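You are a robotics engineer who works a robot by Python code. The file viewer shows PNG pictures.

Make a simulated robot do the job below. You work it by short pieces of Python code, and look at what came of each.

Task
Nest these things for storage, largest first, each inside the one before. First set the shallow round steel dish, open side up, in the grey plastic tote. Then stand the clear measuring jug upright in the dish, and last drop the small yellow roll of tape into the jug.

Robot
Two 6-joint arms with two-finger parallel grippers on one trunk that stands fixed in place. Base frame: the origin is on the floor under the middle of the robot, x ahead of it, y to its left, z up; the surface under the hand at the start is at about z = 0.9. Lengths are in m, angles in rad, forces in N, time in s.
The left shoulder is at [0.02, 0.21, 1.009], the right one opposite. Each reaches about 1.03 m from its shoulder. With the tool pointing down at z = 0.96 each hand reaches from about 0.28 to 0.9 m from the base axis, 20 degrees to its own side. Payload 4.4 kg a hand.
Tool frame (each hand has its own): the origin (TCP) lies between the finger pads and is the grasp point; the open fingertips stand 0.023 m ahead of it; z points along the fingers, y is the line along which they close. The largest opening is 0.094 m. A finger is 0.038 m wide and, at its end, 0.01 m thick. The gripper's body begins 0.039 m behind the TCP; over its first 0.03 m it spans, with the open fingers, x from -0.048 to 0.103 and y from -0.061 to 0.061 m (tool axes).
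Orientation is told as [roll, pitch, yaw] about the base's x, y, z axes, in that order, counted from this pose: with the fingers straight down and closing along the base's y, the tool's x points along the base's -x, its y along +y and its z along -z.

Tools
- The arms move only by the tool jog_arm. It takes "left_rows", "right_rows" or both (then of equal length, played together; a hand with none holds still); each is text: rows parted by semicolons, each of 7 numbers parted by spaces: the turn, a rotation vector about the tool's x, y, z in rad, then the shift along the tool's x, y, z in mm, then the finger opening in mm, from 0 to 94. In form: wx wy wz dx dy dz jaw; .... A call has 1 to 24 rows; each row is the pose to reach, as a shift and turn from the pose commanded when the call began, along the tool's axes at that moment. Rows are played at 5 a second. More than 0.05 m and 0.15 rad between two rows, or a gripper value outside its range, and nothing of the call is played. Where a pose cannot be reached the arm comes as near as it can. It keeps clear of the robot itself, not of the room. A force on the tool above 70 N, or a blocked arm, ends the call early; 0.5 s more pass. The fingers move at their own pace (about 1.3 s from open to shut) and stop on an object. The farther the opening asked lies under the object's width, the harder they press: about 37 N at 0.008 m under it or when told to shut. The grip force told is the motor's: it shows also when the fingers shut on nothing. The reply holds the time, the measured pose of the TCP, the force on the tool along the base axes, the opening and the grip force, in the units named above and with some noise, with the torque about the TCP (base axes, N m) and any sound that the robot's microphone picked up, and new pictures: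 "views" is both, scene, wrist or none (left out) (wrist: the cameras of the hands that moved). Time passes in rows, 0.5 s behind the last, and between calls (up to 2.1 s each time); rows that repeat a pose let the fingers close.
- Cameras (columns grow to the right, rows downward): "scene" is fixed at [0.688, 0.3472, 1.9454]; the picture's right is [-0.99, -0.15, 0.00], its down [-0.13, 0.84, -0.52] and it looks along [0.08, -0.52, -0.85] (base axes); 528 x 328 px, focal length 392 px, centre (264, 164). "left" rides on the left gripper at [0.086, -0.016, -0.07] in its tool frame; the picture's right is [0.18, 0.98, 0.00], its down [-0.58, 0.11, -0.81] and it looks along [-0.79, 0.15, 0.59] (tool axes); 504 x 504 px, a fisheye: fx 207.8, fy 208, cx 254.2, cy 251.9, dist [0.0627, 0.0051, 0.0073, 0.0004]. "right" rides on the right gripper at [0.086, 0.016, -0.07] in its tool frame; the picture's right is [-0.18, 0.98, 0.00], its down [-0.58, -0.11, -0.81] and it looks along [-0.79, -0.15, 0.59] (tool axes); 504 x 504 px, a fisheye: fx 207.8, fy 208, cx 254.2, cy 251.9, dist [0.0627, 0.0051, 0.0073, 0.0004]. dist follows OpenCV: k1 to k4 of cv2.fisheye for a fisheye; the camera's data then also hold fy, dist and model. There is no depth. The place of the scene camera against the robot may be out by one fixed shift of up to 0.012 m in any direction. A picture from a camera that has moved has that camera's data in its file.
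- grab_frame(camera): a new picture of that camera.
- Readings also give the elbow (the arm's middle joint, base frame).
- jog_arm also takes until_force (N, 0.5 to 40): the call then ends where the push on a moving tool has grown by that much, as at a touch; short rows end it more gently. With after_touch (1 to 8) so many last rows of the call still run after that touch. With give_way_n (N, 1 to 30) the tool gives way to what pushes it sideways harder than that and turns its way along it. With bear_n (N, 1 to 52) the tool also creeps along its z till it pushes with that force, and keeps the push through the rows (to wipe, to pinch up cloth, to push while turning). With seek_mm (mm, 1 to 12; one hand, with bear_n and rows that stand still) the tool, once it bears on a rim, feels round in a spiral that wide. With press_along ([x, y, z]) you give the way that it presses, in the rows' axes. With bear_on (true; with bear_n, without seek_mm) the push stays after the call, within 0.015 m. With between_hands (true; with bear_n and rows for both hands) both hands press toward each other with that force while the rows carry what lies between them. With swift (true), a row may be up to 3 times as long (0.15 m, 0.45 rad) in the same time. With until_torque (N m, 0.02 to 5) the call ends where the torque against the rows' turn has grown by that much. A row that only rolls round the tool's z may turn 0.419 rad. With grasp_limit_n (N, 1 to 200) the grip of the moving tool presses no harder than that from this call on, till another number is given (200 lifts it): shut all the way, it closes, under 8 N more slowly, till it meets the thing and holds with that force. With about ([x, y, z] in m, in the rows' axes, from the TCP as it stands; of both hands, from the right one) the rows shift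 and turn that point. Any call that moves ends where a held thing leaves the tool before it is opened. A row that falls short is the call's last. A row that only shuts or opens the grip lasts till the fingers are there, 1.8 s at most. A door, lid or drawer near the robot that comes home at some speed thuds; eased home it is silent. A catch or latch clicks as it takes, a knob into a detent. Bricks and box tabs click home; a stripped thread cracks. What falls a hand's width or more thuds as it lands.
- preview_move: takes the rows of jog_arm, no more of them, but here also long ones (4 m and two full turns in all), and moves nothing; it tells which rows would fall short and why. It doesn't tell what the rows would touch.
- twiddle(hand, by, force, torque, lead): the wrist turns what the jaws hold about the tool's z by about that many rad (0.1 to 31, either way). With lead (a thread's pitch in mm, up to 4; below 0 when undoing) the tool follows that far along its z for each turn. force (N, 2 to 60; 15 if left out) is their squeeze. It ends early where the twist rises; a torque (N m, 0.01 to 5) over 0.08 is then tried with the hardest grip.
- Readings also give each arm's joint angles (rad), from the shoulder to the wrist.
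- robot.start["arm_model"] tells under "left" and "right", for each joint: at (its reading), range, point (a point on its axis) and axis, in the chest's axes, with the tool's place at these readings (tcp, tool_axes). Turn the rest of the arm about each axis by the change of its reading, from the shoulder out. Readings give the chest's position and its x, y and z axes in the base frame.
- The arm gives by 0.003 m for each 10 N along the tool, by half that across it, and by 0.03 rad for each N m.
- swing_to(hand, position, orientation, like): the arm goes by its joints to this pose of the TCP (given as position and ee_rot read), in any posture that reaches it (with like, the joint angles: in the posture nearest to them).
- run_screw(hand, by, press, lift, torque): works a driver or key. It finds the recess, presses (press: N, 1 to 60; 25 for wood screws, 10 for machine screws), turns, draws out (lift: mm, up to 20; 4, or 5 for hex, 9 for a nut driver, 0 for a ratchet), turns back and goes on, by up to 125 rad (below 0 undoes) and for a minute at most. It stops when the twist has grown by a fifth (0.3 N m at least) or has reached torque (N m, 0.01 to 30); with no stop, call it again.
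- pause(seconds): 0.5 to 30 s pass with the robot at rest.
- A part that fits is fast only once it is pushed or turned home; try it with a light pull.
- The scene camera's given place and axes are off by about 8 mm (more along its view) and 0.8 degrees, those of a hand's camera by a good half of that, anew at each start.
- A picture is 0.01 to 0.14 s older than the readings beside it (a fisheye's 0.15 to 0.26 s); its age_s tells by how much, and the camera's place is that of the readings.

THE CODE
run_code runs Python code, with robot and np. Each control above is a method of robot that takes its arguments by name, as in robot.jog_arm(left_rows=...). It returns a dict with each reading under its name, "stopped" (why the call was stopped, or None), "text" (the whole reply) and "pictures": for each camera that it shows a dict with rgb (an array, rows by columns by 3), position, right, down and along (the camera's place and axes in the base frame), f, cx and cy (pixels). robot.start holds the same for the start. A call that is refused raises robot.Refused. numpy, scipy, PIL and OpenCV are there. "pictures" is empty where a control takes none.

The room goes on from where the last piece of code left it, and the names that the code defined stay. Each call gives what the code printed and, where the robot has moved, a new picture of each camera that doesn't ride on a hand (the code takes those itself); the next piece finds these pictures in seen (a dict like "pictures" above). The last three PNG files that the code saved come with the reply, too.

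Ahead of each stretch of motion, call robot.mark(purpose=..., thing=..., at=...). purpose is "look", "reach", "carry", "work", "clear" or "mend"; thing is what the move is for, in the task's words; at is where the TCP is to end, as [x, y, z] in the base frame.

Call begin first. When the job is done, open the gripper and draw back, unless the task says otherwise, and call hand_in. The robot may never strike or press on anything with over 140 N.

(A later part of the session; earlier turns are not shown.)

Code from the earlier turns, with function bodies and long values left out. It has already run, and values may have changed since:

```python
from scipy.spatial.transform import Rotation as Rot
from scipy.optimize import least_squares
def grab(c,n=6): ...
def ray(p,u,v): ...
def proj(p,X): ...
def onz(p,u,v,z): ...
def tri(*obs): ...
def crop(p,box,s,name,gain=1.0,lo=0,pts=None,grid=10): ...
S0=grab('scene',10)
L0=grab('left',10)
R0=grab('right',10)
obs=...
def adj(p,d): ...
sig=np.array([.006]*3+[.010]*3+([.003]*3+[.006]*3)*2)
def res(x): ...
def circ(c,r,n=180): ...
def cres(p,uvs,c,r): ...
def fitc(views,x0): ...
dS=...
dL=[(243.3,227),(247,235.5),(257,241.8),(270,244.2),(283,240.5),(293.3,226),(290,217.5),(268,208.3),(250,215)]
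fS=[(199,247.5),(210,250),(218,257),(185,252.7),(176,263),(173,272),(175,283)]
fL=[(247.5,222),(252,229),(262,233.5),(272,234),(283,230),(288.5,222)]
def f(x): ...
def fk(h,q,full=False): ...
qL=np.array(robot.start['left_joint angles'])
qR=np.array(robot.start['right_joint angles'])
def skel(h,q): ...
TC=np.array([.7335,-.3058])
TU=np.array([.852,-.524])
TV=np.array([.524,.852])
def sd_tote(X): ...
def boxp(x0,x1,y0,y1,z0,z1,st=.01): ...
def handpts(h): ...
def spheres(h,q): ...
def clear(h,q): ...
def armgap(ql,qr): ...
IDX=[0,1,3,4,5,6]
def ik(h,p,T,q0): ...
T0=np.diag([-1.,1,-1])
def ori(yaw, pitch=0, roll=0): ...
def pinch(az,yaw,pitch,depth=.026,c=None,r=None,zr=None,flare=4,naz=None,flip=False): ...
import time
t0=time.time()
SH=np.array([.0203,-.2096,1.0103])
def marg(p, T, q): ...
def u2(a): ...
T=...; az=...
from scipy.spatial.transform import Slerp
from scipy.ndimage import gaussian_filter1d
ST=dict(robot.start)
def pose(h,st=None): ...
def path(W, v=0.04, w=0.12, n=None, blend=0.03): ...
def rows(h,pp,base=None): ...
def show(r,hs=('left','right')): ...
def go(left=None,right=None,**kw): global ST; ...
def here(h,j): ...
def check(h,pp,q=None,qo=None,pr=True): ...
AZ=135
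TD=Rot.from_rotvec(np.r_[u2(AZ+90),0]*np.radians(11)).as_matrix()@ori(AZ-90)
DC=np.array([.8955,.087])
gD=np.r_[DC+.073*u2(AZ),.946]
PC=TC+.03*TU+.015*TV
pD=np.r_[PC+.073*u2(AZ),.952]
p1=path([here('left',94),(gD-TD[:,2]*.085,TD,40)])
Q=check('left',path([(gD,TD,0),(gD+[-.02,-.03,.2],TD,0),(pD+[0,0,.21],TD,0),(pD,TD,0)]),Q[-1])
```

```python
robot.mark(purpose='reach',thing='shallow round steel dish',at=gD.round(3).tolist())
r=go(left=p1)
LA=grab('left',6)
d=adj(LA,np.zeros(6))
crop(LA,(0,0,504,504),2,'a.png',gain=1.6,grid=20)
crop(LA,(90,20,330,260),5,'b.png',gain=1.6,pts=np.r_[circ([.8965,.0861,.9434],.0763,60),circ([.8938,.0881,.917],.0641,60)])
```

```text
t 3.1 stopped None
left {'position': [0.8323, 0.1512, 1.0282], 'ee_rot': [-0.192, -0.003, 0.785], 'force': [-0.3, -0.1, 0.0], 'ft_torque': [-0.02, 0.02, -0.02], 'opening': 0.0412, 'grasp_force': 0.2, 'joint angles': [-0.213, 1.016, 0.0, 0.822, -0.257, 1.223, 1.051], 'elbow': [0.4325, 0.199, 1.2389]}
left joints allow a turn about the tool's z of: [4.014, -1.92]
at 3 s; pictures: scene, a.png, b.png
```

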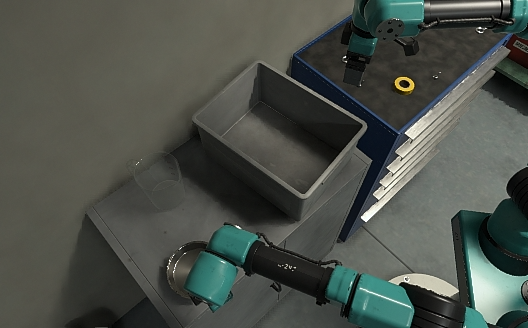

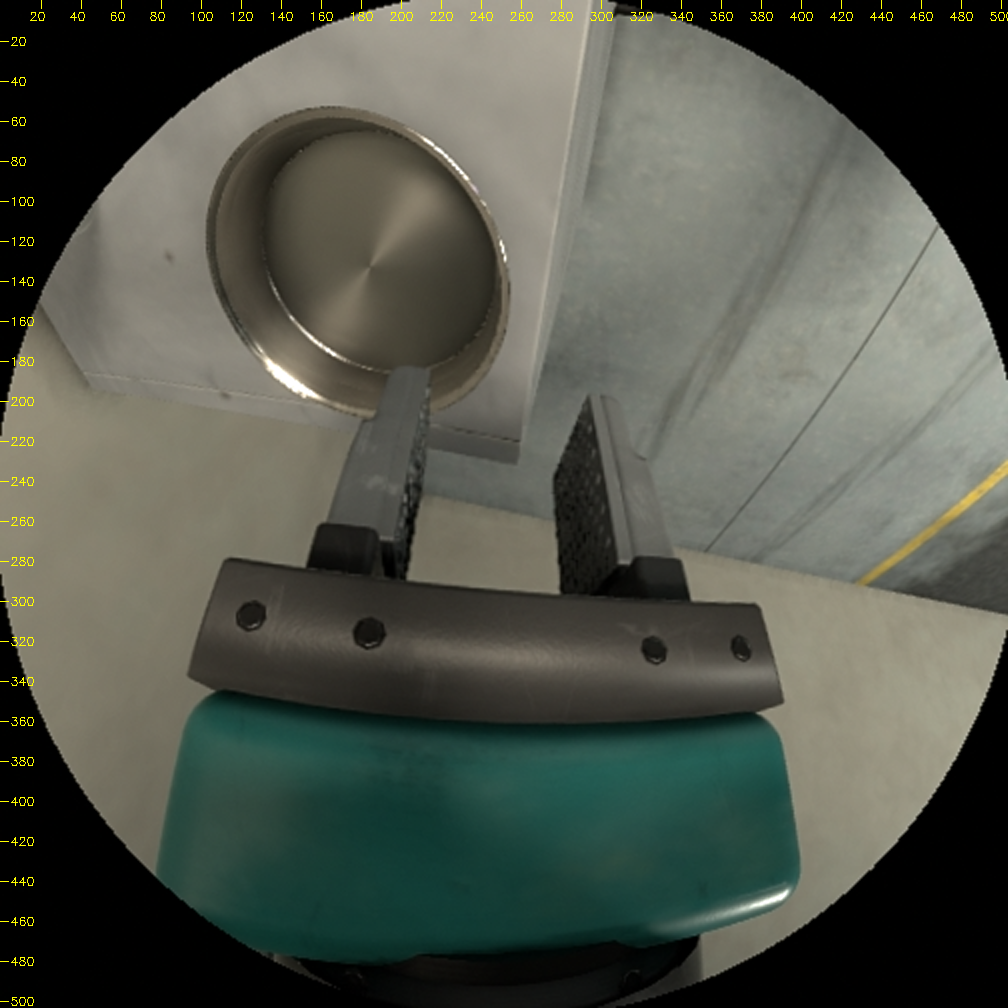

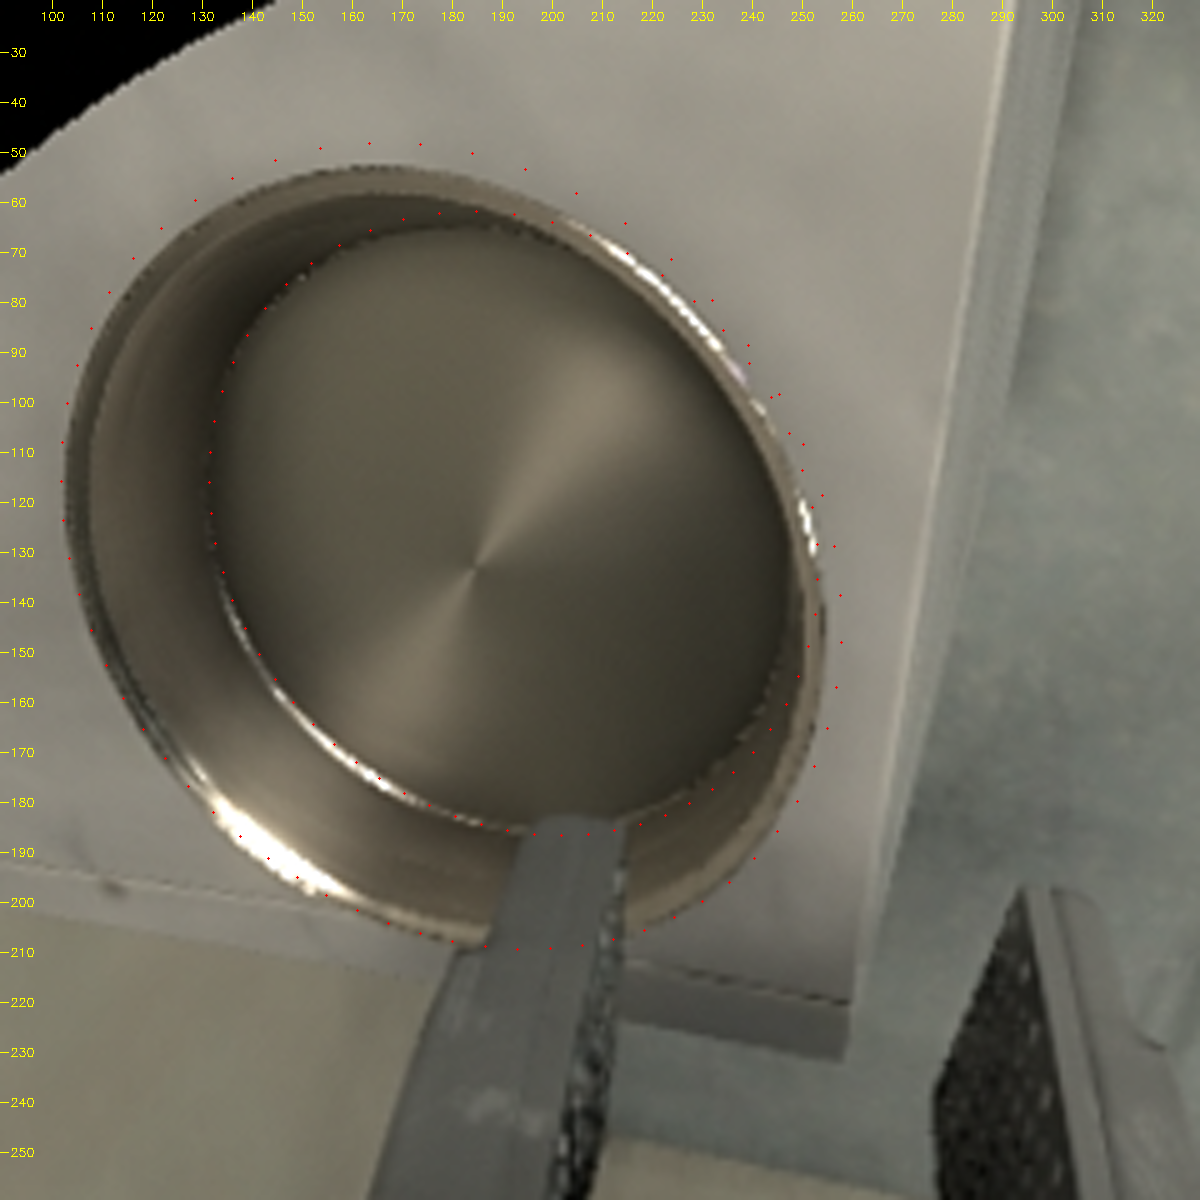

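```python
def adjc(p,d):
    B=np.array([p['right'],p['down'],p['along']]).T
    return adj(p,np.r_[B@d[:3],B@d[3:]])
V=dict(S=('s',S0),L=('l',L0),R=('r',R0),LA=('l',LA))
obs['dish']['LA']=(184.7,132.8);obs['spot']['LA']=(84.3,128.2);obs['cab3']['LA']=(258,232);obs['cab2']['LA']=(43.5,194)
obs['spot3']=dict(LA=(112.3,197),L=(264.5,254.2),S=(129.7,259.3))
def BA():
    global MD,VA,XP
    names=list(obs);vs=list(V)
    X0=np.array([tri(*[(V[c][1],*uv) for c,uv in obs[n].items()])[0] for n in names])
    nv=len(vs);sg=np.r_[sig,([.0007]*3+[.0015]*3)*nv];k=len(sg)
    def cams(x): return {c:adjc(V[c][1],x[6*'slr'.index(V[c][0]):][:6]+x[18+6*i:][:6]) for i,c in enumerate(vs)}
    def res(x):
        cs=cams(x);r=list(x[:k]/sg)
        for j,n in enumerate(names):
            for c,uv in obs[n].items(): r+=list((proj(cs[c],x[k+3*j:k+3+3*j])[0]-uv)/0.7)
        return np.array(r)
    s=least_squares(res,np.r_[np.zeros(k),X0.ravel()],loss='soft_l1')
    MD=dict(zip('slr',s.x[:18].reshape(3,6)));VA=cams(s.x);XP={n:s.x[k+3*j:k+3+3*j] for j,n in enumerate(names)}
    print(s.x[:18].reshape(3,6).round(4),np.abs(s.fun[k:]).max())
    for n in names:print(n,XP[n].round(4))
BA()
dA=[(102.7,115),(107,89),(120,69),(140,56),(165,52.5),(190,57.5),(215,70),(238,93),(251,120),(254.7,145),(251,170),(240,190),(220,205),(180,208),(155,199.5),(130,180),(112,156)]
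fA_=[(131.5,120),(134,100),(141,85),(152,73),(168,66),(185,64.5),(135,138),(144,157),(160,173),(180,183),(220,182.5),(235,172),(243,158)]
dR=[(423,190),(427,197.3),(438,200),(455,194),(463,182),(467.7,168),(463,158.5),(452,156.5),(436,163.5)]
print('rim',fitc([(VA['S'],dS),(VA['L'],dL),(VA['R'],dR),(VA['LA'],dA)],[.9,.09,.95,.075]))
print('floor',fitc([(VA['S'],fS),(VA['L'],fL),(VA['LA'],fA_)],[.9,.09,.91,.065]))
print([np.linalg.norm(onz(VA['LA'],*uv,.942)[:2]-XP['dish'][:2]).round(4) for uv in[(107.7,115),(165,58.5),(249,145),(180,204),(130,67)]])
```

```text
[[ 0.0036  0.0013  0.0037 -0.0145  0.0085  0.009 ]
 [ 0.002   0.0012 -0.0013 -0.0041  0.0041 -0.0029]
 [-0.0002 -0.001   0.0003  0.0022  0.0023 -0.0002]] 4.667336947256007
dish [0.8919 0.0893 0.9222]
spot [ 1.0101 -0.007   0.9075]
spot2 [ 0.9775 -0.083   0.9073]
tA [ 0.82   -0.5145  1.0798]
tB [ 0.5063 -0.3202  1.083 ]
tC [ 0.6465 -0.0902  1.0848]
fA [ 0.8131 -0.5019  0.9186]
cab1 [ 0.4398 -0.3272  0.9036]
mark [ 0.7419 -0.2654  0.9121]
mark2 [ 0.6481 -0.2166  0.9121]
cab2 [ 1.2504 -0.0384  0.91  ]
cab3 [0.9075 0.237  0.914 ]
blue [ 0.7231 -0.6777  0.9699]
jugb [ 1.0315 -0.1215  0.9075]
spot3 [1.0818 0.0808 0.908 ]
rim (array([0.8942, 0.089 , 0.9483, 0.074 ]), np.float64(2.98))
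floor (array([0.893 , 0.0896, 0.9206, 0.0622]), np.float64(1.34))
[np.float64(0.0737), np.float64(0.0679), np.float64(0.0658), np.float64(0.0747), np.float64(0.0721)]
at 3 s; pictures: none, as the robot has not moved
```

```python
def resid():
    for n in obs: print(n,{c:(proj(VA[c],XP[n])[0]-uv).round(1).tolist() for c,uv in obs[n].items()})
resid()
del obs['cab3']['LA'],obs['cab2']['LA']
BA();resid()
x,_=fitc([(VA['S'],dS),(VA['L'],dL),(VA['R'],dR),(VA['LA'],dA)],[.9,.09,.95,.075]);print('rim',x)
for c,d in(('S',dS),('L',dL),('R',dR),('LA',dA)):print(c,np.round(cres(VA[c],d,x[:3],x[3]),1))
print('floor',fitc([(VA['S'],fS),(VA['L'],fL),(VA['LA'],fA_)],[.9,.09,.91,.065]))
p_,T_=pose('left')
print(proj(VA['LA'],[p_+T_@np.array(a) for a in([.019,-.0206,.023],[.019,.0206,.023],[-.019,.0206,.023])]))
print(proj(LA,[p_+T_@np.array(a) for a in([.019,-.0206,.023],[.019,.0206,.023],[-.019,.0206,.023])]))
RA=grab('right',6)
crop(RA,(380,120,504,290),7,'a.png',gain=2)
```

```text
dish {'S': [0.1, -0.4], 'L': [-0.1, 0.2], 'R': [-0.3, 0.0], 'LA': [0.2, 0.2]}
spot {'S': [-0.2, 0.5], 'L': [-0.0, -0.3], 'R': [0.0, -0.1], 'LA': [-0.3, -0.0]}
spot2 {'S': [-0.0, 0.1], 'L': [-0.1, 0.0]}
tA {'S': [0.0, 0.1], 'L': [0.0, 0.5], 'R': [-0.1, -0.2]}
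tB {'S': [0.2, -0.0], 'L': [0.1, 0.1], 'R': [-0.0, 0.0]}
tC {'S': [0.1, 0.1], 'R': [-0.0, 0.1]}
fA {'S': [0.0, -0.0], 'L': [0.0, -0.0]}
cab1 {'L': [-0.2, -0.3], 'R': [0.1, 0.2]}
mark {'S': [0.0, 0.0], 'R': [-0.0, 0.0]}
mark2 {'S': [-0.4, -0.3], 'R': [0.1, -0.3]}
cab2 {'S': [0.2, -1.0], 'L': [0.5, 0.4], 'LA': [0.4, -0.0]}
cab3 {'L': [0.9, 3.3], 'R': [0.5, -0.1], 'LA': [-0.1, -0.7]}
blue {'S': [-0.1, 0.4], 'L': [-0.2, -0.1], 'R': [-0.1, 0.2]}
jugb {'S': [0.0, -0.0], 'L': [0.0, -0.0]}
spot3 {'LA': [-0.2, 0.2], 'L': [-0.4, -0.5], 'S': [-0.0, 0.3]}
[[ 0.0034  0.0018 -0.0012 -0.0136  0.0067  0.0099]
 [ 0.0024  0.002  -0.0006 -0.0022  0.0026 -0.002 ]
 [-0.001  -0.0014  0.0013  0.0008 -0.0014 -0.003 ]] 2.2874088736707727
dish [0.8964 0.0897 0.9158]
spot [ 1.0152 -0.0087  0.903 ]
spot2 [ 0.9826 -0.0849  0.9017]
tA [ 0.8229 -0.5193  1.0771]
tB [ 0.5066 -0.3227  1.081 ]
tC [ 0.6478 -0.0916  1.0812]
fA [ 0.8165 -0.5083  0.9129]
cab1 [ 0.4394 -0.3305  0.8995]
mark [ 0.7444 -0.2687  0.9068]
mark2 [ 0.6498 -0.2193  0.9069]
cab2 [ 1.2613 -0.0402  0.8989]
cab3 [0.9093 0.2358 0.9042]
blue [ 0.7255 -0.6856  0.9654]
jugb [ 1.0373 -0.124   0.9017]
spot3 [1.0872 0.0809 0.9046]
dish {'S': [-0.0, -0.1], 'L': [0.1, -0.1], 'R': [0.0, 0.1], 'LA': [0.0, -0.0]}
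spot {'S': [-0.1, 0.2], 'L': [-0.2, -0.1], 'R': [0.2, 0.3], 'LA': [0.0, -0.1]}
spot2 {'S': [-0.0, 0.1], 'L': [-0.1, 0.0]}
tA {'S': [0.0, 0.1], 'L': [0.1, 0.6], 'R': [-0.2, -0.3]}
tB {'S': [0.3, -0.1], 'L': [0.2, 0.0], 'R': [-0.0, 0.0]}
tC {'S': [0.1, 0.1], 'R': [-0.0, 0.1]}
fA {'S': [0.0, -0.1], 'L': [0.1, -0.0]}
cab1 {'L': [-0.1, -0.2], 'R': [0.1, 0.2]}
mark {'S': [0.1, 0.1], 'R': [-0.0, 0.1]}
mark2 {'S': [-0.3, -0.2], 'R': [0.1, -0.3]}
cab2 {'S': [0.0, -0.4], 'L': [0.7, -0.2]}
cab3 {'L': [0.0, 1.6], 'R': [-0.2, -1.1]}
blue {'S': [-0.1, 0.2], 'L': [-0.1, 0.0], 'R': [-0.1, 0.0]}
jugb {'S': [0.0, -0.0], 'L': [0.1, -0.0]}
spot3 {'LA': [-0.1, 0.1], 'L': [-0.2, -0.2], 'S': [0.0, 0.2]}
rim [0.8972 0.0894 0.9444 0.0757]
S [-0.2  0.1  0.4  0.2  0.1  0.2  0.2  0.  -0.2 -0.1  0.2 -0.3]
L [-0.7 -0.8 -0.3  0.8  0.7 -0.1 -0.5  0.4 -0.5]
R [ 0.1 -0.5  0.2  2.  -0.3 -0.4 -0.3  0.5  1.5]
LA [-0.7  0.3  0.7  0.6 -0.5 -1.1 -0.3  0.5  0.2 -0.3 -0.3 -0.1  0.3 -0.2
  0.2 -0.4  0.1]
floor (array([0.896 , 0.0902, 0.9165, 0.0636]), np.float64(1.22))
[[218.42220784 180.209207  ]
 [291.86770637 191.50055621]
 [274.57419385 234.55732917]]
[[223.00587083 183.69099408]
 [296.82402177 195.02857487]
 [278.67686458 237.74308898]]
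at 3 s; pictures: a.png
```

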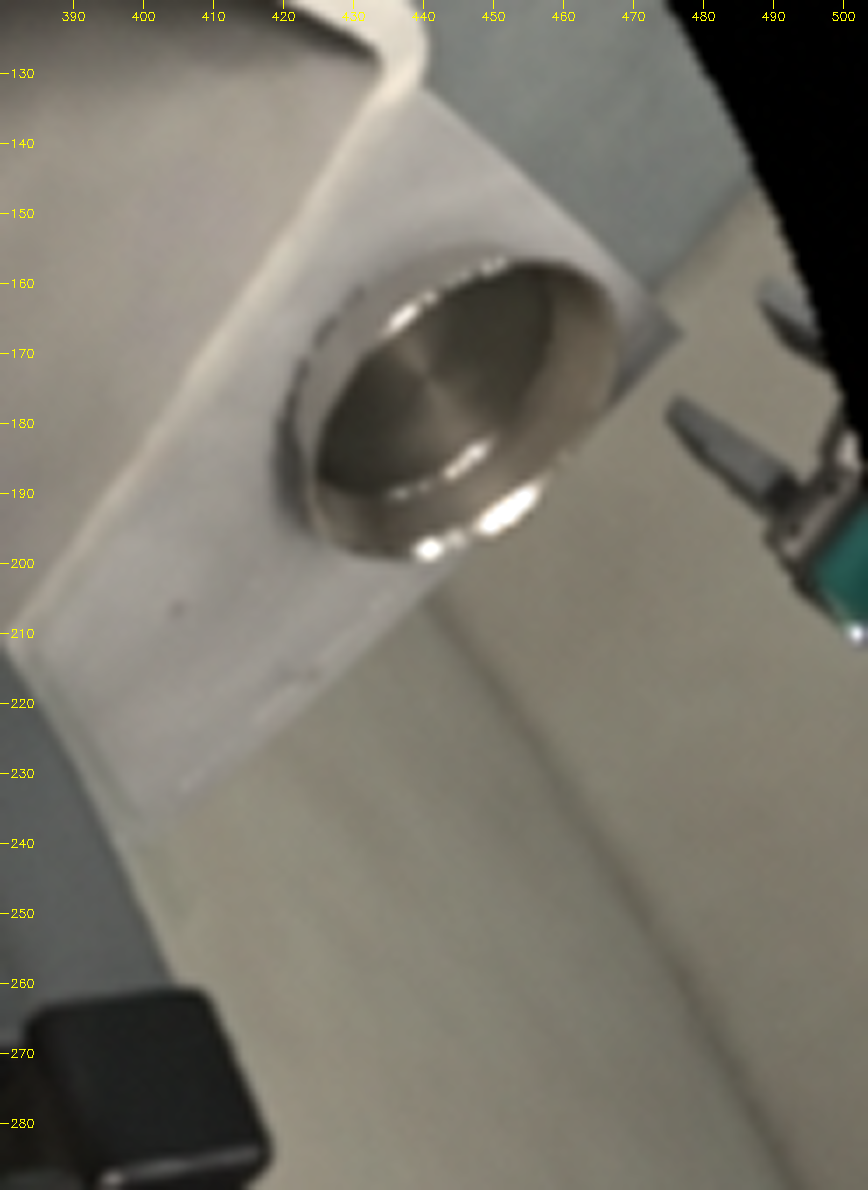

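```python
DC=np.array([.8965,.0893]);gD=np.r_[DC+.0725*u2(AZ),.945]
robot.mark(purpose='reach',thing='shallow round steel dish',at=gD.round(3).tolist())
pp=path([here('left',40),(gD,TD,26)],v=.022)
r=go(left=pp+[(gD,TD,0)])
LB=grab('left',4)
crop(LB,(0,0,504,504),2,'a.png',gain=1.6,grid=20)
RB=grab('right',6)
crop(RB,(380,120,504,240),7,'b.png',gain=2)
```

```text
t 5.5 stopped None
left {'position': [0.8462, 0.1403, 0.9488], 'ee_rot': [-0.211, 0.002, 0.787], 'force': [0.9, 0.4, 4.3], 'ft_torque': [-0.5, -0.43, 0.13], 'opening': 0.0077, 'grasp_force': 36.2, 'joint angles': [-0.185, 1.103, 0.0, 0.848, -0.248, 1.091, 1.051], 'elbow': [0.4495, 0.1928, 1.2025]}
left joints allow a turn about the tool's z of: [4.014, -1.92]
at 5 s; pictures: scene, a.png, b.png
```

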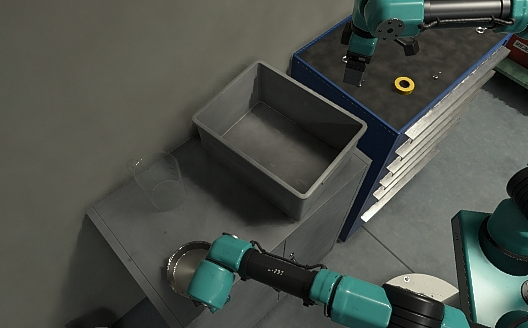

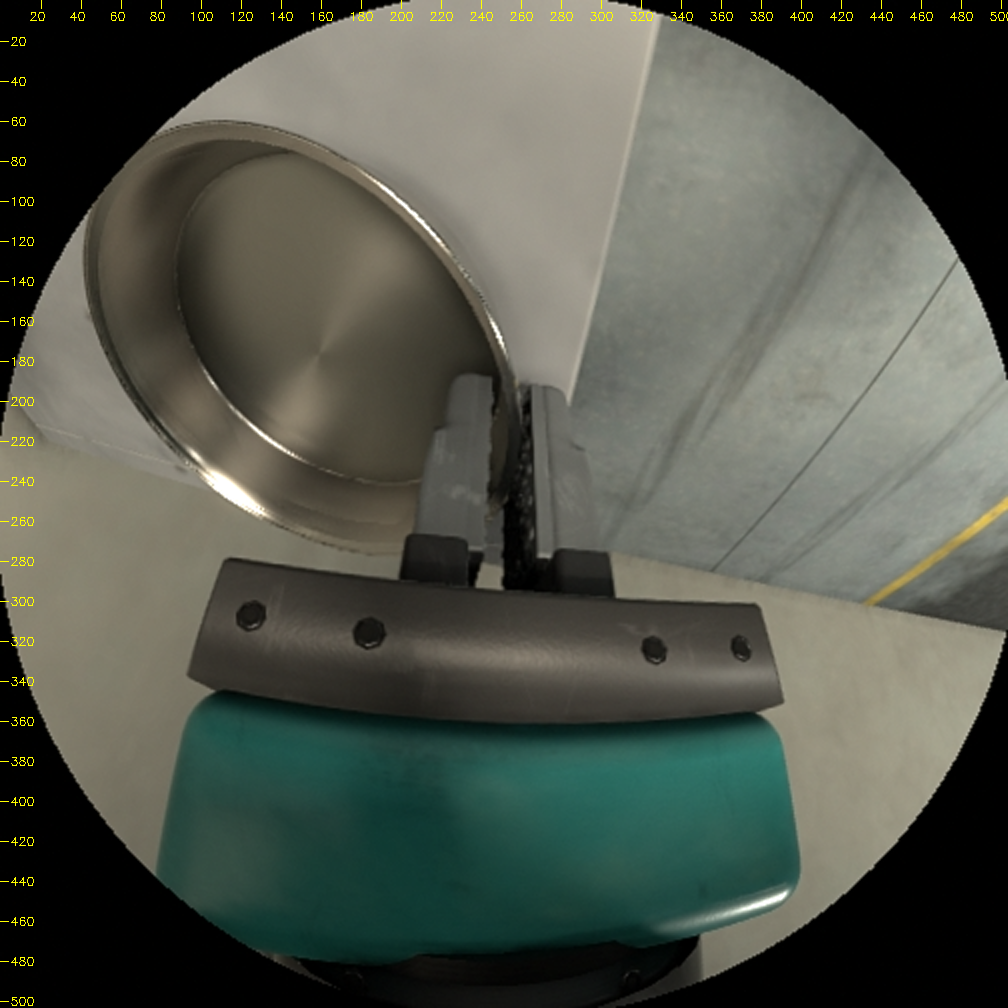

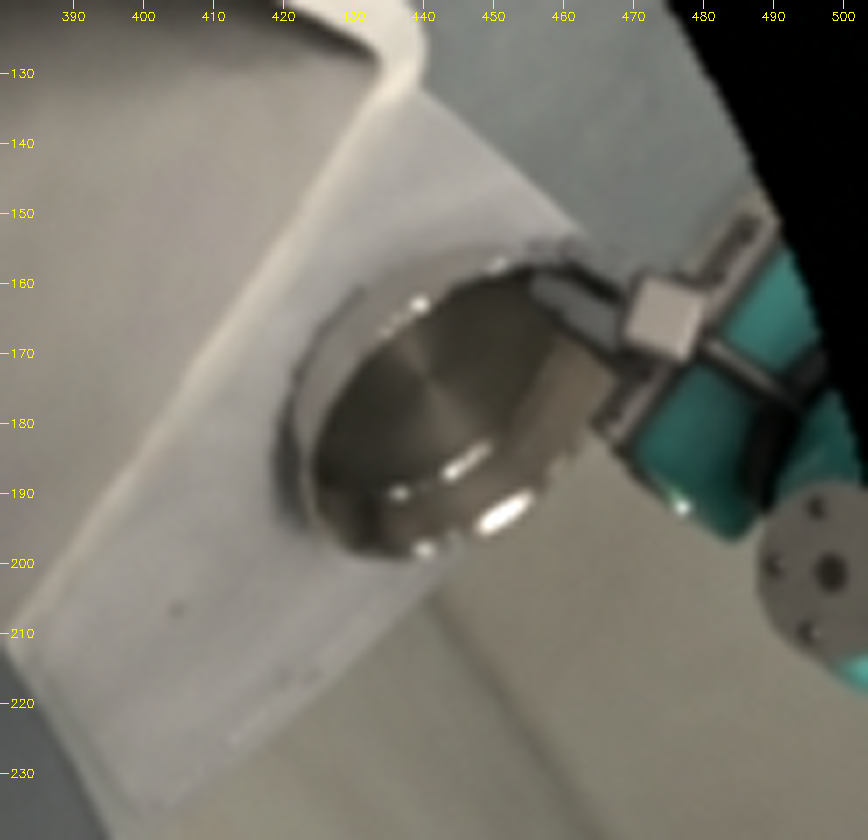

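```python
CMD={'left':(gD,TD),'right':pose('right')}
def go(left=None,right=None,**kw):
    global ST
    a={}
    if left:a['left_rows']=rows('left',left,CMD['left'])
    if right:a['right_rows']=rows('right',right,CMD['right'])
    r=robot.jog_arm(**a,**kw);ST=r;hs=[h for h,x in(('left',left),('right',right)) if x];show(r,hs)
    for h,x in(('left',left),('right',right)):
        if x: CMD[h]=x[-1][:2] if not r['stopped'] else pose(h)
    return r
def here(h,j): return (*CMD[h],j)
def TDt(t): return Rot.from_rotvec(np.r_[u2(AZ+90),0]*np.radians(t)).as_matrix()@ori(AZ-90)
np.set_printoptions(suppress=True)
pl=path([here('left',0),(gD+[-.01,0,.05],TDt(7),0),(np.array([.765,.06,1.175]),TDt(5),0),(np.array([.682,-.205,1.17]),TDt(5),0),(np.array([.69,-.225,1.135]),TDt(5),0)],v=.036)
pr=path([here('right',94),(np.array([.48,-.42,1.28]),CMD['right'][1],94)],n=12);pr+=[pr[-1]]*(len(pl)-len(pr))
QR=check('right',pr,pr=False)
Q=check('left',pl,qo=QR)
Q=check('left',path([pl[-1],(pD+[0,0,.06],TDt(5),0),(pD,TDt(5),0)]),Q[-1],qo=QR[-1])
print(robot.preview_move(left_rows=rows('left',pl,CMD['left']),right_rows=rows('right',pr,CMD['right']))['text'])
```

```text
[0.844 0.141 0.953] [-0.19  1.1   0.84 -0.27  1.12  1.06] e0 tote [179. 171.] arms 381
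[0.838 0.14  0.978] [-0.21  1.09  0.82 -0.28  1.2   1.07] e0 tote [182. 167.] arms 381
[0.829 0.134 1.01 ] [-0.23  1.06  0.81 -0.29  1.26  1.09] e0 tote [186. 156.] arms 380
[0.818 0.121 1.039] [-0.26  1.02  0.83 -0.29  1.3   1.11] e0 tote [189. 140.] arms 379
[0.807 0.108 1.068] [-0.29  0.99  0.84 -0.29  1.33  1.14] e0 tote [195. 130.] arms 378
[0.795 0.095 1.098] [-0.33  0.96  0.83 -0.29  1.38  1.16] e0 tote [205. 129.] arms 369
[0.784 0.082 1.127] [-0.36  0.94  0.82 -0.29  1.43  1.18] e0 tote [218. 136.] arms 353
[0.772 0.068 1.156] [-0.39  0.92  0.79 -0.29  1.48  1.2 ] e0 tote [227. 150.] arms 339
[0.761 0.047 1.173] [-0.43  0.92  0.77 -0.29  1.52  1.23] e0 tote [224. 156.] arms 323
[0.751 0.016 1.174] [-0.47  0.92  0.79 -0.29  1.51  1.27] e0 tote [206. 149.] arms 303
[ 0.741 -0.017  1.174] [-0.51  0.93  0.8  -0.28  1.5   1.32] e0 tote [189. 146.] arms 280
[ 0.731 -0.049  1.173] [-0.55  0.95  0.8  -0.28  1.5   1.36] e0 tote [176. 134.] arms 253
[ 0.721 -0.082  1.172] [-0.59  0.97  0.79 -0.27  1.5   1.4 ] e0 tote [168. 125.] arms 223
[ 0.71  -0.114  1.172] [-0.63  1.    0.76 -0.27  1.51  1.44] e0 tote [164. 123.] arms 195
[ 0.7   -0.147  1.171] [-0.67  1.03  0.71 -0.26  1.53  1.47] e0 tote [164. 123.] arms 167
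[ 0.69  -0.179  1.17 ] [-0.7   1.08  0.65 -0.26  1.56  1.5 ] e0 tote [168. 122.] arms 138
[ 0.685 -0.207  1.161] [-0.73  1.13  0.57 -0.26  1.58  1.52] e0 tote [168. 115.] arms 113
[ 0.688 -0.221  1.142] [-0.73  1.18  0.54 -0.25  1.58  1.53] e0 tote [154. 100.] arms 105
[ 0.69  -0.225  1.135] [-0.73  1.19  0.52 -0.25  1.57  1.53] e0 tote [149.  94.] arms 104
[ 0.692 -0.227  1.126] [-0.73  1.2   0.53 -0.26  1.56  1.53] e0 tote [141.  87.] arms 104
[ 0.697 -0.234  1.099] [-0.72  1.23  0.55 -0.26  1.51  1.53] e0 tote [120.  70.] arms 109
[ 0.705 -0.244  1.063] [-0.71  1.27  0.55 -0.26  1.47  1.53] e0 tote [95. 56.] arms 121
[ 0.712 -0.253  1.027] [-0.71  1.33  0.52 -0.26  1.44  1.53] e0 tote [75. 45.] arms 139
[ 0.715 -0.257  0.99 ] [-0.69  1.35  0.57 -0.27  1.37  1.54] e0 tote [60. 46.] arms 161
[ 0.715 -0.257  0.961] [-0.69  1.36  0.63 -0.27  1.3   1.55] e0 tote [40. 44.] arms 178
[ 0.715 -0.257  0.952] [-0.68  1.36  0.65 -0.27  1.28  1.56] e0 tote [33. 44.] arms 185
every row is in reach
at 5 s; pictures: scene
```

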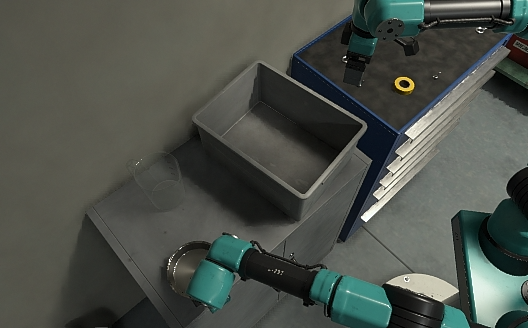

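```python
robot.mark(purpose='carry',thing='shallow round steel dish',at=pD.round(3).tolist())
r=go(left=pl,right=pr)
LC=adjc(grab('left',4),MD['l']);RC=adjc(grab('right',6),MD['r']);SC=adjc(grab('scene',4),MD['s'])
crop(LC,(0,0,504,504),2,'a.png',gain=1.6,grid=20)
crop(RC,(0,0,504,504),2,'b.png',gain=1.6,grid=20)
crop(RC,(320,170,450,290),8,'c.png',gain=1.8)
```

```text
t 9.8 stopped None
left {'position': [0.6894, -0.2263, 1.137], 'ee_rot': [-0.084, 0.004, 0.785], 'force': [0.4, 0.1, -2.7], 'ft_torque': [0.11, 0.1, 0.02], 'opening': 0.0061, 'grasp_force': 37.2, 'joint angles': [-0.735, 1.223, 0.0, 0.452, -0.251, 1.62, 1.517], 'elbow': [0.3576, -0.0334, 1.2246]}
right {'position': [0.4795, -0.4206, 1.2794], 'ee_rot': [-0.002, -0.001, -0.22], 'force': [-0.2, 0.7, -0.5], 'ft_torque': [-0.01, -0.05, -0.03], 'opening': 0.0941, 'grasp_force': 0.1, 'joint angles': [-0.049, 0.089, 0.0, 1.576, -0.351, 1.499, 0.297], 'elbow': [0.0993, -0.3634, 1.4456]}
left joints allow a turn about the tool's z of: [4.538, -1.396]
right joints allow a turn about the tool's z of: [2.618, -3.316]
at 10 s; pictures: scene, a.png, b.png, c.png
```

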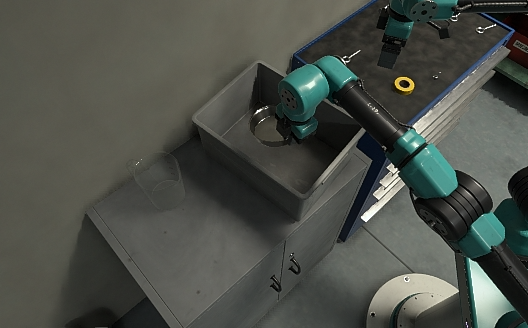

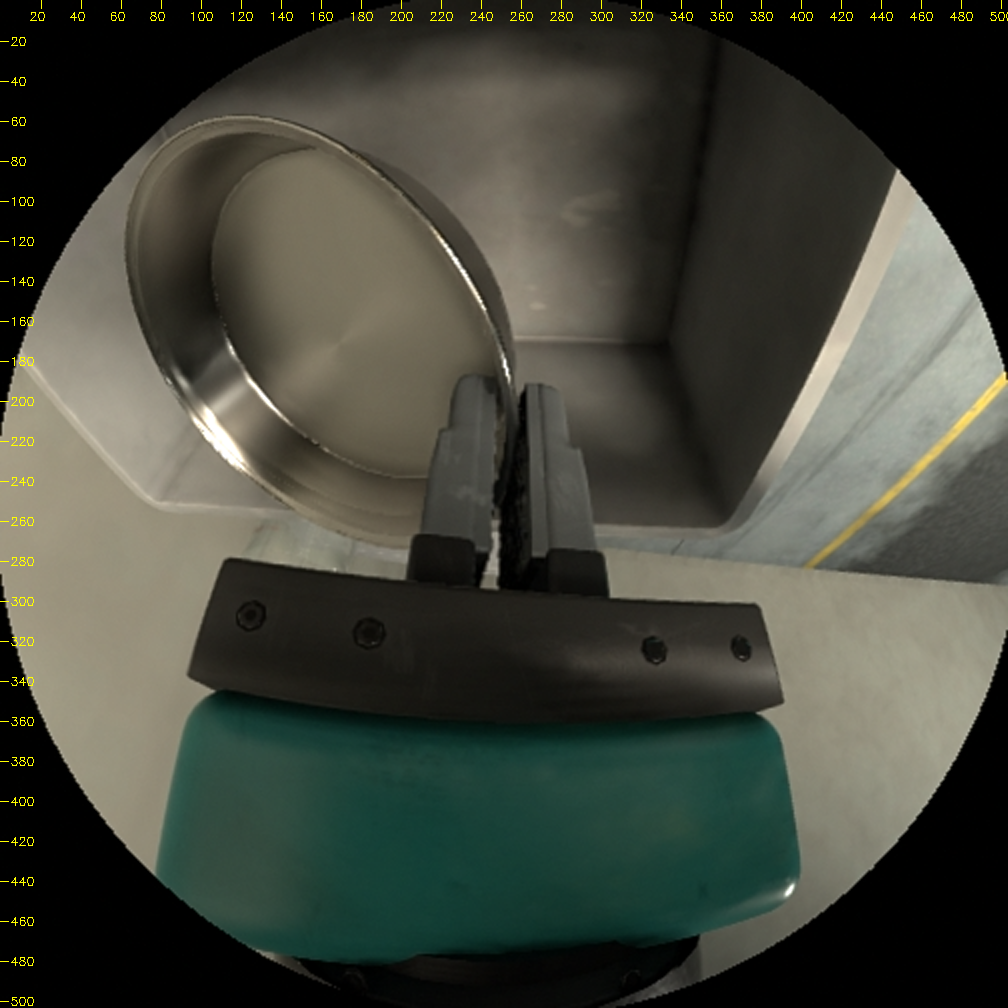

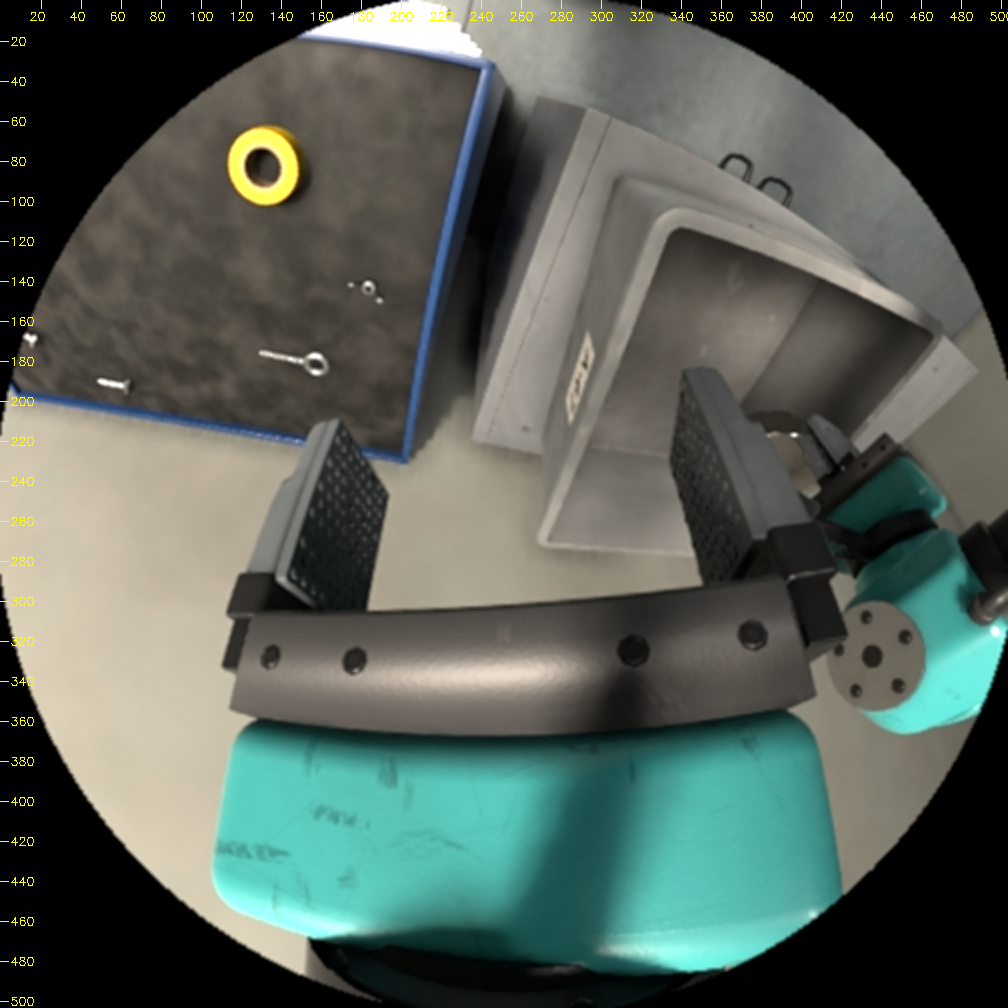

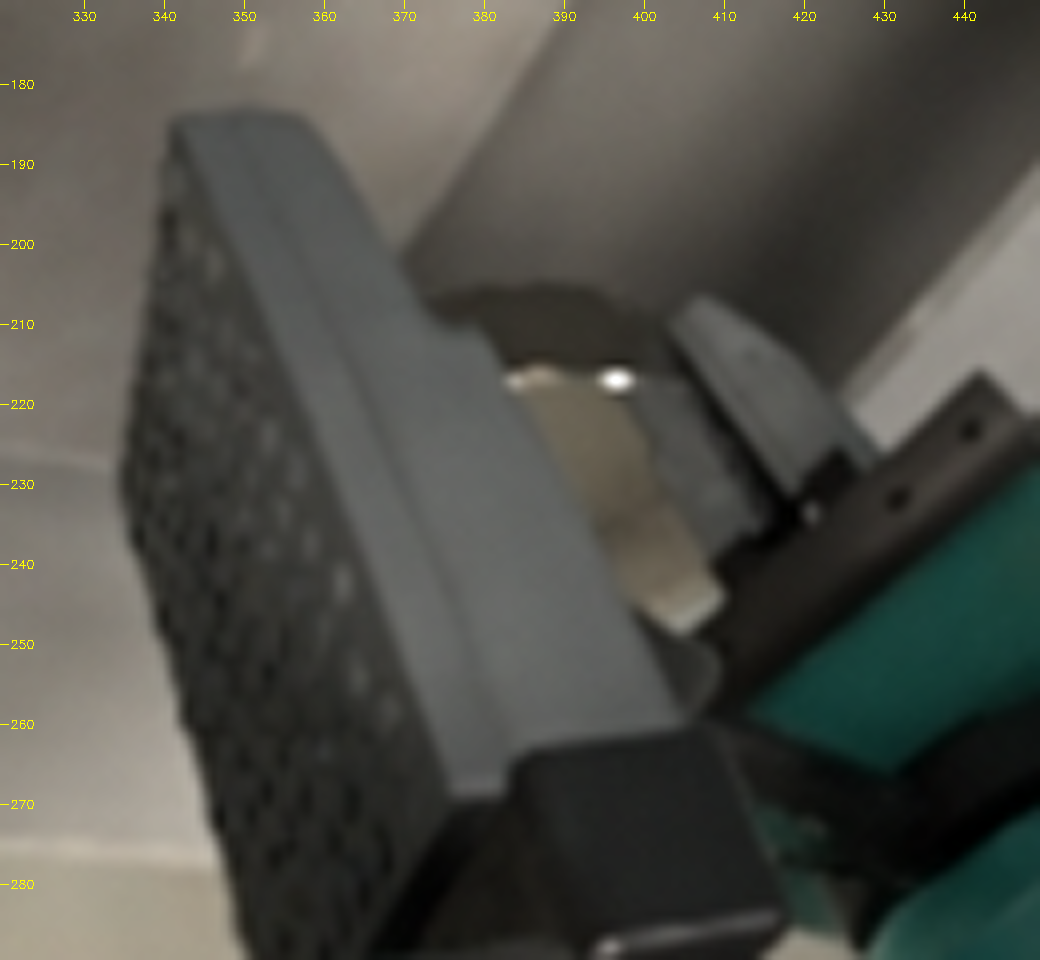

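```python
def tcirc(c,Rm,r,dz,n=360): return circ([0,0,dz],r,n)@Rm.T+c
def cdist_px(p,uvs,X):
    U=proj(p,X);A=U;B=np.roll(U,-1,0);o=[]
    for w in np.array(uvs,float):
        t=np.clip(((w-A)*(B-A)).sum(1)/((B-A)**2).sum(1),0,1);d=np.linalg.norm(A+t[:,None]*(B-A)-w,axis=1);i=d.argmin()
        e=B[i]-A[i];o.append(d[i]*np.sign(e[0]*(w-A[i])[1]-e[1]*(w-A[i])[0]))
    return np.array(o)
rimC=[(62,120),(67,92),(85,68),(118,57),(150,62.5),(180,77),(70,158),(88,196),(110,227),(140,254),(175,270),(200,273)]
flC=[(105.5,128),(110,103),(128,80),(150,73.5),(110,157),(123,187),(145,214),(175,233),(200,238)]
def g(x):
    Rm=Rot.from_rotvec([x[3],x[4],0]).as_matrix()
    return np.r_[cdist_px(LC,rimC,tcirc(x[:3],Rm,.0757,0)),cdist_px(LC,flC,tcirc(x[:3],Rm,.0636,-.028))]
s=least_squares(g,[.74,-.275,1.125,0,0],loss='soft_l1');print(s.x.round(4),s.fun.round(1))
Rm=Rot.from_rotvec([s.x[3],s.x[4],0]).as_matrix()
print('tilt about hand x',np.degrees(s.x[3:5]@u2(AZ+90)),'about y',np.degrees(s.x[3:5]@u2(AZ)))
crop(LC,(40,40,290,290),4,'a.png',gain=1.6,pts=np.r_[tcirc(s.x[:3],Rm,.0757,0,90),tcirc(s.x[:3],Rm,.0636,-.028,90)])
pm,Tm=pose('left');Tlev=Rm.T@Tm;off=Rm.T@(s.x[:3]-pm);print(Tlev.round(3),off)
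for t in (5,2,0,-2):
    q,e=ik('left',pD,TDt(t),ST['left_joint angles']);print(t,q.round(2),e,clear('left',q))
```

```text
[ 0.7402 -0.2783  1.1173  0.2168  0.1823] [ 0.9  0.5 -1.  -1.7 -0.9  1.4 -0.7 -0.7  1.1  2.3  1.  -0.7 -0.7  0.4
  1.9  1.2 -1.3 -0.5  0.4  0.3 -0.7]
tilt about hand x -16.166302333134553 about y -1.3968490912565368
[[-0.71  -0.664  0.234]
 [-0.703  0.656 -0.273]
 [ 0.028 -0.358 -0.933]] [ 0.0524689  -0.05403237  0.00137467]
5 [-0.68  1.36  0.    0.65 -0.27  1.28  1.56] 1.4461861997855367e-09 (np.float64(0.03344160103624229), np.float64(0.044027510143423584))
2 [-0.68  1.42  0.    0.52 -0.27  1.4   1.54] 7.098693058496146e-09 (np.float64(0.030986518062443028), np.float64(0.04481065788290228))
0 [-0.68  1.48  0.    0.38 -0.27  1.51  1.52] 6.079557957069153e-09 (np.float64(0.022214301727025966), np.float64(0.04534023083013573))
-2 [-0.69  1.54  0.    0.25 -0.27  1.6   1.5 ] 0.0031370924107617442 (np.float64(0.012253541909212358), np.float64(0.04575507706533366))
at 10 s; pictures: a.png
```

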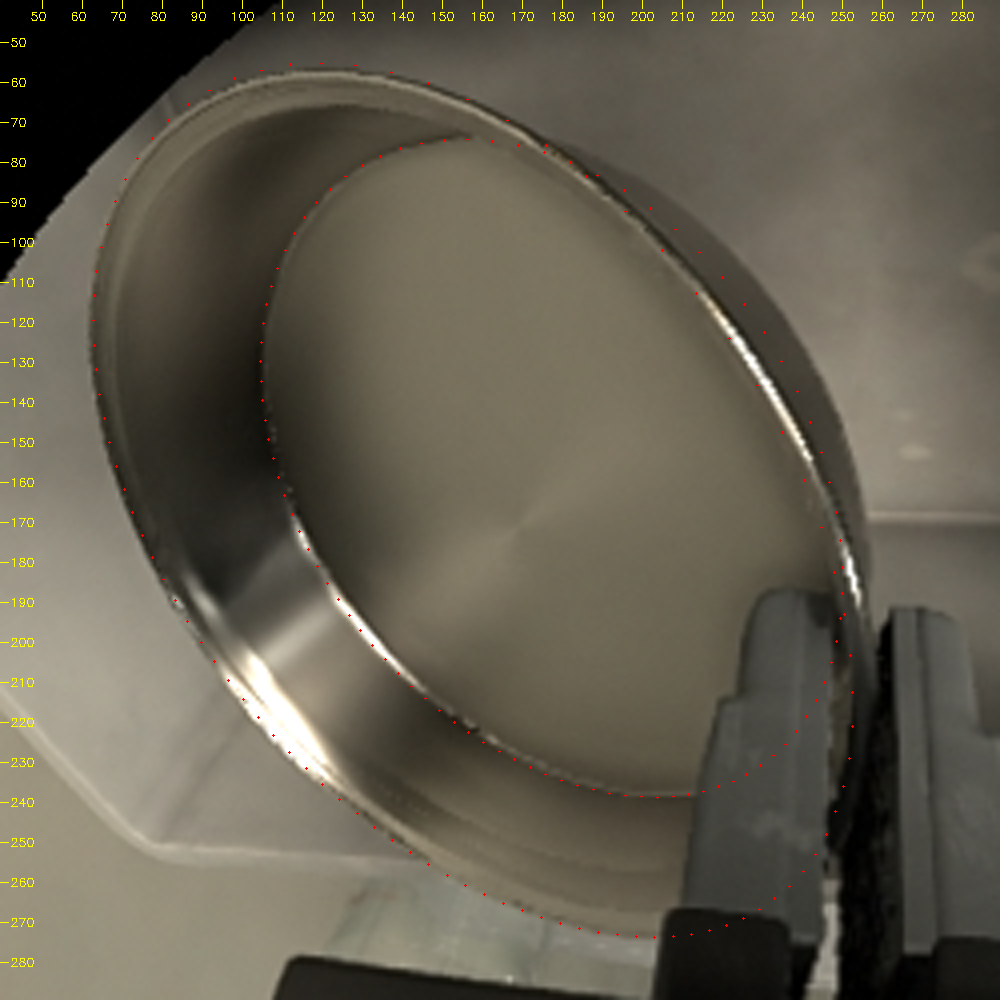

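```python
print('tote diff',np.abs(SC['rgb'][110:200,188:250]-S0['rgb'][110:200,188:250]).mean())
print([ (proj(LC,XP[n])[0]).round(1) for n in('tC','mark','mark2')],[ (proj(RC,XP[n])[0]).round(1) for n in('tA','tB','tC')])
for u in(.03,.045,.06):
  for v in(-.015,0,.015):
    c=TC+u*TU+v*TV;p=np.r_[c-off[:2],.949]
    q,e=ik('left',p,Tlev,ST['left_joint angles']);o=[]
    for yaw in(-20,-10,0,15,20,25,30):
        pj=np.r_[c+.058*u2(yaw+95),1.069]
        qj,ej=ik('right',pj,ori(yaw,58),[-.1,.9,0,1.2,1,0.2 if yaw>10 else -.3,-1.2])
        o.append(f'{yaw}:{clear("right",qj)[0]*1000:.0f}/{clear("right",qj)[1]*1000:.0f}({qj[4]:.1f},{qj[5]:.2f})' if ej<1e-4 else 'x')
    print(u,v,np.round(clear('left',q),3),' '.join(o))
```

```text
tote diff 6.285301672640383
[array([357.3, 259.4]), array([216.2, 109.7]), array([293.8, 102.8])] [array([273., 269.]), array([337.2, 113.4]), array([466.2, 167.4])]
0.03 -0.015 [0.013 0.026] -20:39/43(1.5,-0.53) -10:38/36(1.5,-0.36) 0:40/34(1.5,-0.17) 15:37/40(0.7,0.03) 20:32/32(0.9,0.15) 25:28/20(0.9,0.25) 30:26/9(0.9,0.35)
0.03 0 [0.014 0.04 ] -20:39/28(1.5,-0.55) -10:38/36(1.5,-0.37) 0:40/34(1.5,-0.19) x 20:38/45(0.8,0.13) 25:33/35(0.9,0.24) 30:29/25(0.9,0.34)
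0.03 0.015 [0.015 0.033] -20:39/13(1.5,-0.56) -10:38/26(1.5,-0.39) 0:40/34(1.6,-0.20) x 20:47/45(0.8,0.11) 25:40/50(0.9,0.22) 30:34/40(0.9,0.32)
0.045 -0.015 [0.017 0.026] -20:48/43(1.5,-0.52) -10:47/51(1.5,-0.34) 0:49/49(1.7,-0.15) 15:37/42(0.6,0.04) 20:32/32(0.8,0.17) 25:28/20(0.9,0.27) 30:26/9(0.9,0.37)
0.045 0 [0.018 0.041] -20:48/28(1.6,-0.53) -10:47/40(1.5,-0.36) 0:49/49(1.7,-0.16) 15:46/55(0.3,-0.02) 20:38/47(0.8,0.15) 25:33/35(0.9,0.25) 30:29/25(0.9,0.36)
0.045 0.015 [0.019 0.033] -20:48/13(1.6,-0.55) -10:47/26(1.6,-0.37) 0:49/40(1.7,-0.18) x 20:47/60(0.7,0.13) 25:40/50(0.8,0.24) 30:34/40(0.9,0.34)
0.06 -0.015 [0.02  0.026] -20:59/43(1.6,-0.50) -10:57/55(1.6,-0.32) 0:60/62(1.8,-0.12) 15:37/42(0.6,0.06) 20:32/32(0.8,0.18) 25:28/20(0.8,0.29) 30:26/9(0.9,0.39)
0.06 0 [0.021 0.041] -20:59/28(1.6,-0.52) -10:57/40(1.6,-0.34) 0:60/54(1.8,-0.14) 15:46/56(0.4,0.02) 20:38/47(0.7,0.17) 25:33/35(0.8,0.27) 30:29/25(0.8,0.38)
0.06 0.015 [0.022 0.033] -20:56/13(1.6,-0.53) -10:57/26(1.6,-0.35) 0:60/40(1.8,-0.16) x 20:47/62(0.7,0.15) 25:40/50(0.8,0.26) 30:34/40(0.8,0.36)
at 10 s; pictures: none, as the robot has not moved
```

```python
PC=TC+.055*TU+.012*TV
for dy in(-15,-10,-5,0,5,10):
    Rz=Rot.from_euler('z',dy,degrees=True).as_matrix()
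    p=np.r_[PC-(Rz@off)[:2],.947];q,e=ik('left',p,Rz@Tlev,ST['left_joint angles']);print(dy,np.round(clear('left',q),3),q.round(2))
Rz=Rot.from_euler('z',-6,degrees=True).as_matrix();TP=Rz@Tlev;pD=np.r_[PC-(Rz@off)[:2],.948]
pl=path([here('left',0),(pD+[-.005,.005,.09],TP,0),(pD+[0,0,.013],TP,0)],v=.03,w=.08)
Q=check('left',pl)
```

```text
-15 [0.005 0.004] [-0.63  1.32  0.    0.72 -0.12  0.99  1.18]
-10 [0.014 0.014] [-0.64  1.29  0.    0.79 -0.17  0.93  1.31]
-5 [0.023 0.024] [-0.65  1.28  0.    0.84 -0.21  0.89  1.43]
0 [0.019 0.035] [-0.66  1.27  0.    0.88 -0.26  0.86  1.56]
5 [0.015 0.046] [-0.68  1.26  0.    0.91 -0.31  0.84  1.7 ]
10 [0.012 0.04 ] [-0.69  1.26  0.    0.93 -0.36  0.83  1.83]
[ 0.693 -0.227  1.129] [-0.73  1.19  0.55 -0.25  1.54  1.52] e0 tote [143.  89.] arms 105
[ 0.701 -0.233  1.112] [-0.72  1.18  0.61 -0.24  1.43  1.51] e0 tote [127.  74.] arms 110
[ 0.712 -0.242  1.088] [-0.71  1.18  0.67 -0.23  1.31  1.48] e0 tote [105.  54.] arms 121
[ 0.723 -0.25   1.065] [-0.69  1.19  0.71 -0.21  1.19  1.45] e0 tote [83. 44.] arms 136
[ 0.732 -0.258  1.041] [-0.68  1.21  0.74 -0.19  1.09  1.42] e0 tote [64. 32.] arms 151
[ 0.736 -0.262  1.015] [-0.67  1.23  0.77 -0.19  1.02  1.41] e0 tote [48. 28.] arms 166
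[ 0.738 -0.263  0.988] [-0.66  1.25  0.8  -0.19  0.97  1.41] e0 tote [40. 25.] arms 181
[ 0.74  -0.265  0.968] [-0.66  1.26  0.81 -0.2   0.94  1.41] e0 tote [33. 23.] arms 193
[ 0.74  -0.265  0.961] [-0.65  1.27  0.81 -0.2   0.93  1.41] e0 tote [29. 23.] arms 197
at 10 s; pictures: none, as the robot has not moved
```

```python
Rz=Rot.from_euler('z',-4,degrees=True).as_matrix();TP=Rz@Tlev;pD=np.r_[PC-(Rz@off)[:2],.948]
pl=path([here('left',0),(pD+[-.005,.005,.09],TP,0),(pD+[0,0,.014],TP,0)],v=.03,w=.08)
robot.mark(purpose='carry',thing='shallow round steel dish',at=pD.round(3).tolist())
r=go(left=pl)
if not r['stopped'] and r['left_force'][2]<-1:
    r=go(left=[(pD+[0,0,.014-.003*i],TP,0) for i in range(1,8)],until_force=2.5)
LD=adjc(grab('left',4),MD['l']);RD=adjc(grab('right',6),MD['r'])
crop(LD,(0,0,504,504),2,'a.png',gain=1.6,grid=20)
crop(RD,(260,80,504,320),4,'b.png',gain=1.6,grid=20)
```

```text
t 12.1 stopped None
left {'position': [0.7375, -0.2692, 0.9635], 'ee_rot': [-0.362, 0.034, 0.711], 'force': [-0.1, -0.5, -2.6], 'ft_torque': [0.18, 0.15, 0.03], 'opening': 0.0061, 'grasp_force': 36.9, 'joint angles': [-0.661, 1.265, 0.0, 0.819, -0.208, 0.93, 1.456], 'elbow': [0.3825, -0.0199, 1.1988]}
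left joints allow a turn about the tool's z of: [4.363, -1.571]
t 14.0 stopped stopped in row 7 (left hand): the force on the tool changed by as much as was asked; the commanded pose now lies on the row's line, as far along as the tool got
left {'position': [0.7382, -0.267, 0.9492], 'ee_rot': [-0.362, 0.034, 0.711], 'force': [-0.1, 0.8, -3.7], 'ft_torque': [0.16, 0.1, 0.0], 'opening': 0.0061, 'grasp_force': 37.0, 'joint angles': [-0.654, 1.276, 0.0, 0.834, -0.211, 0.902, 1.456], 'elbow': [0.3842, -0.016, 1.1962]}
left joints allow a turn about the tool's z of: [4.363, -1.571]
stopped in row 7 (left hand): the force on the tool changed by as much as was asked; the commanded pose now lies on the row's line, as far along as the tool got
at 14 s; pictures: scene, a.png, b.png
```

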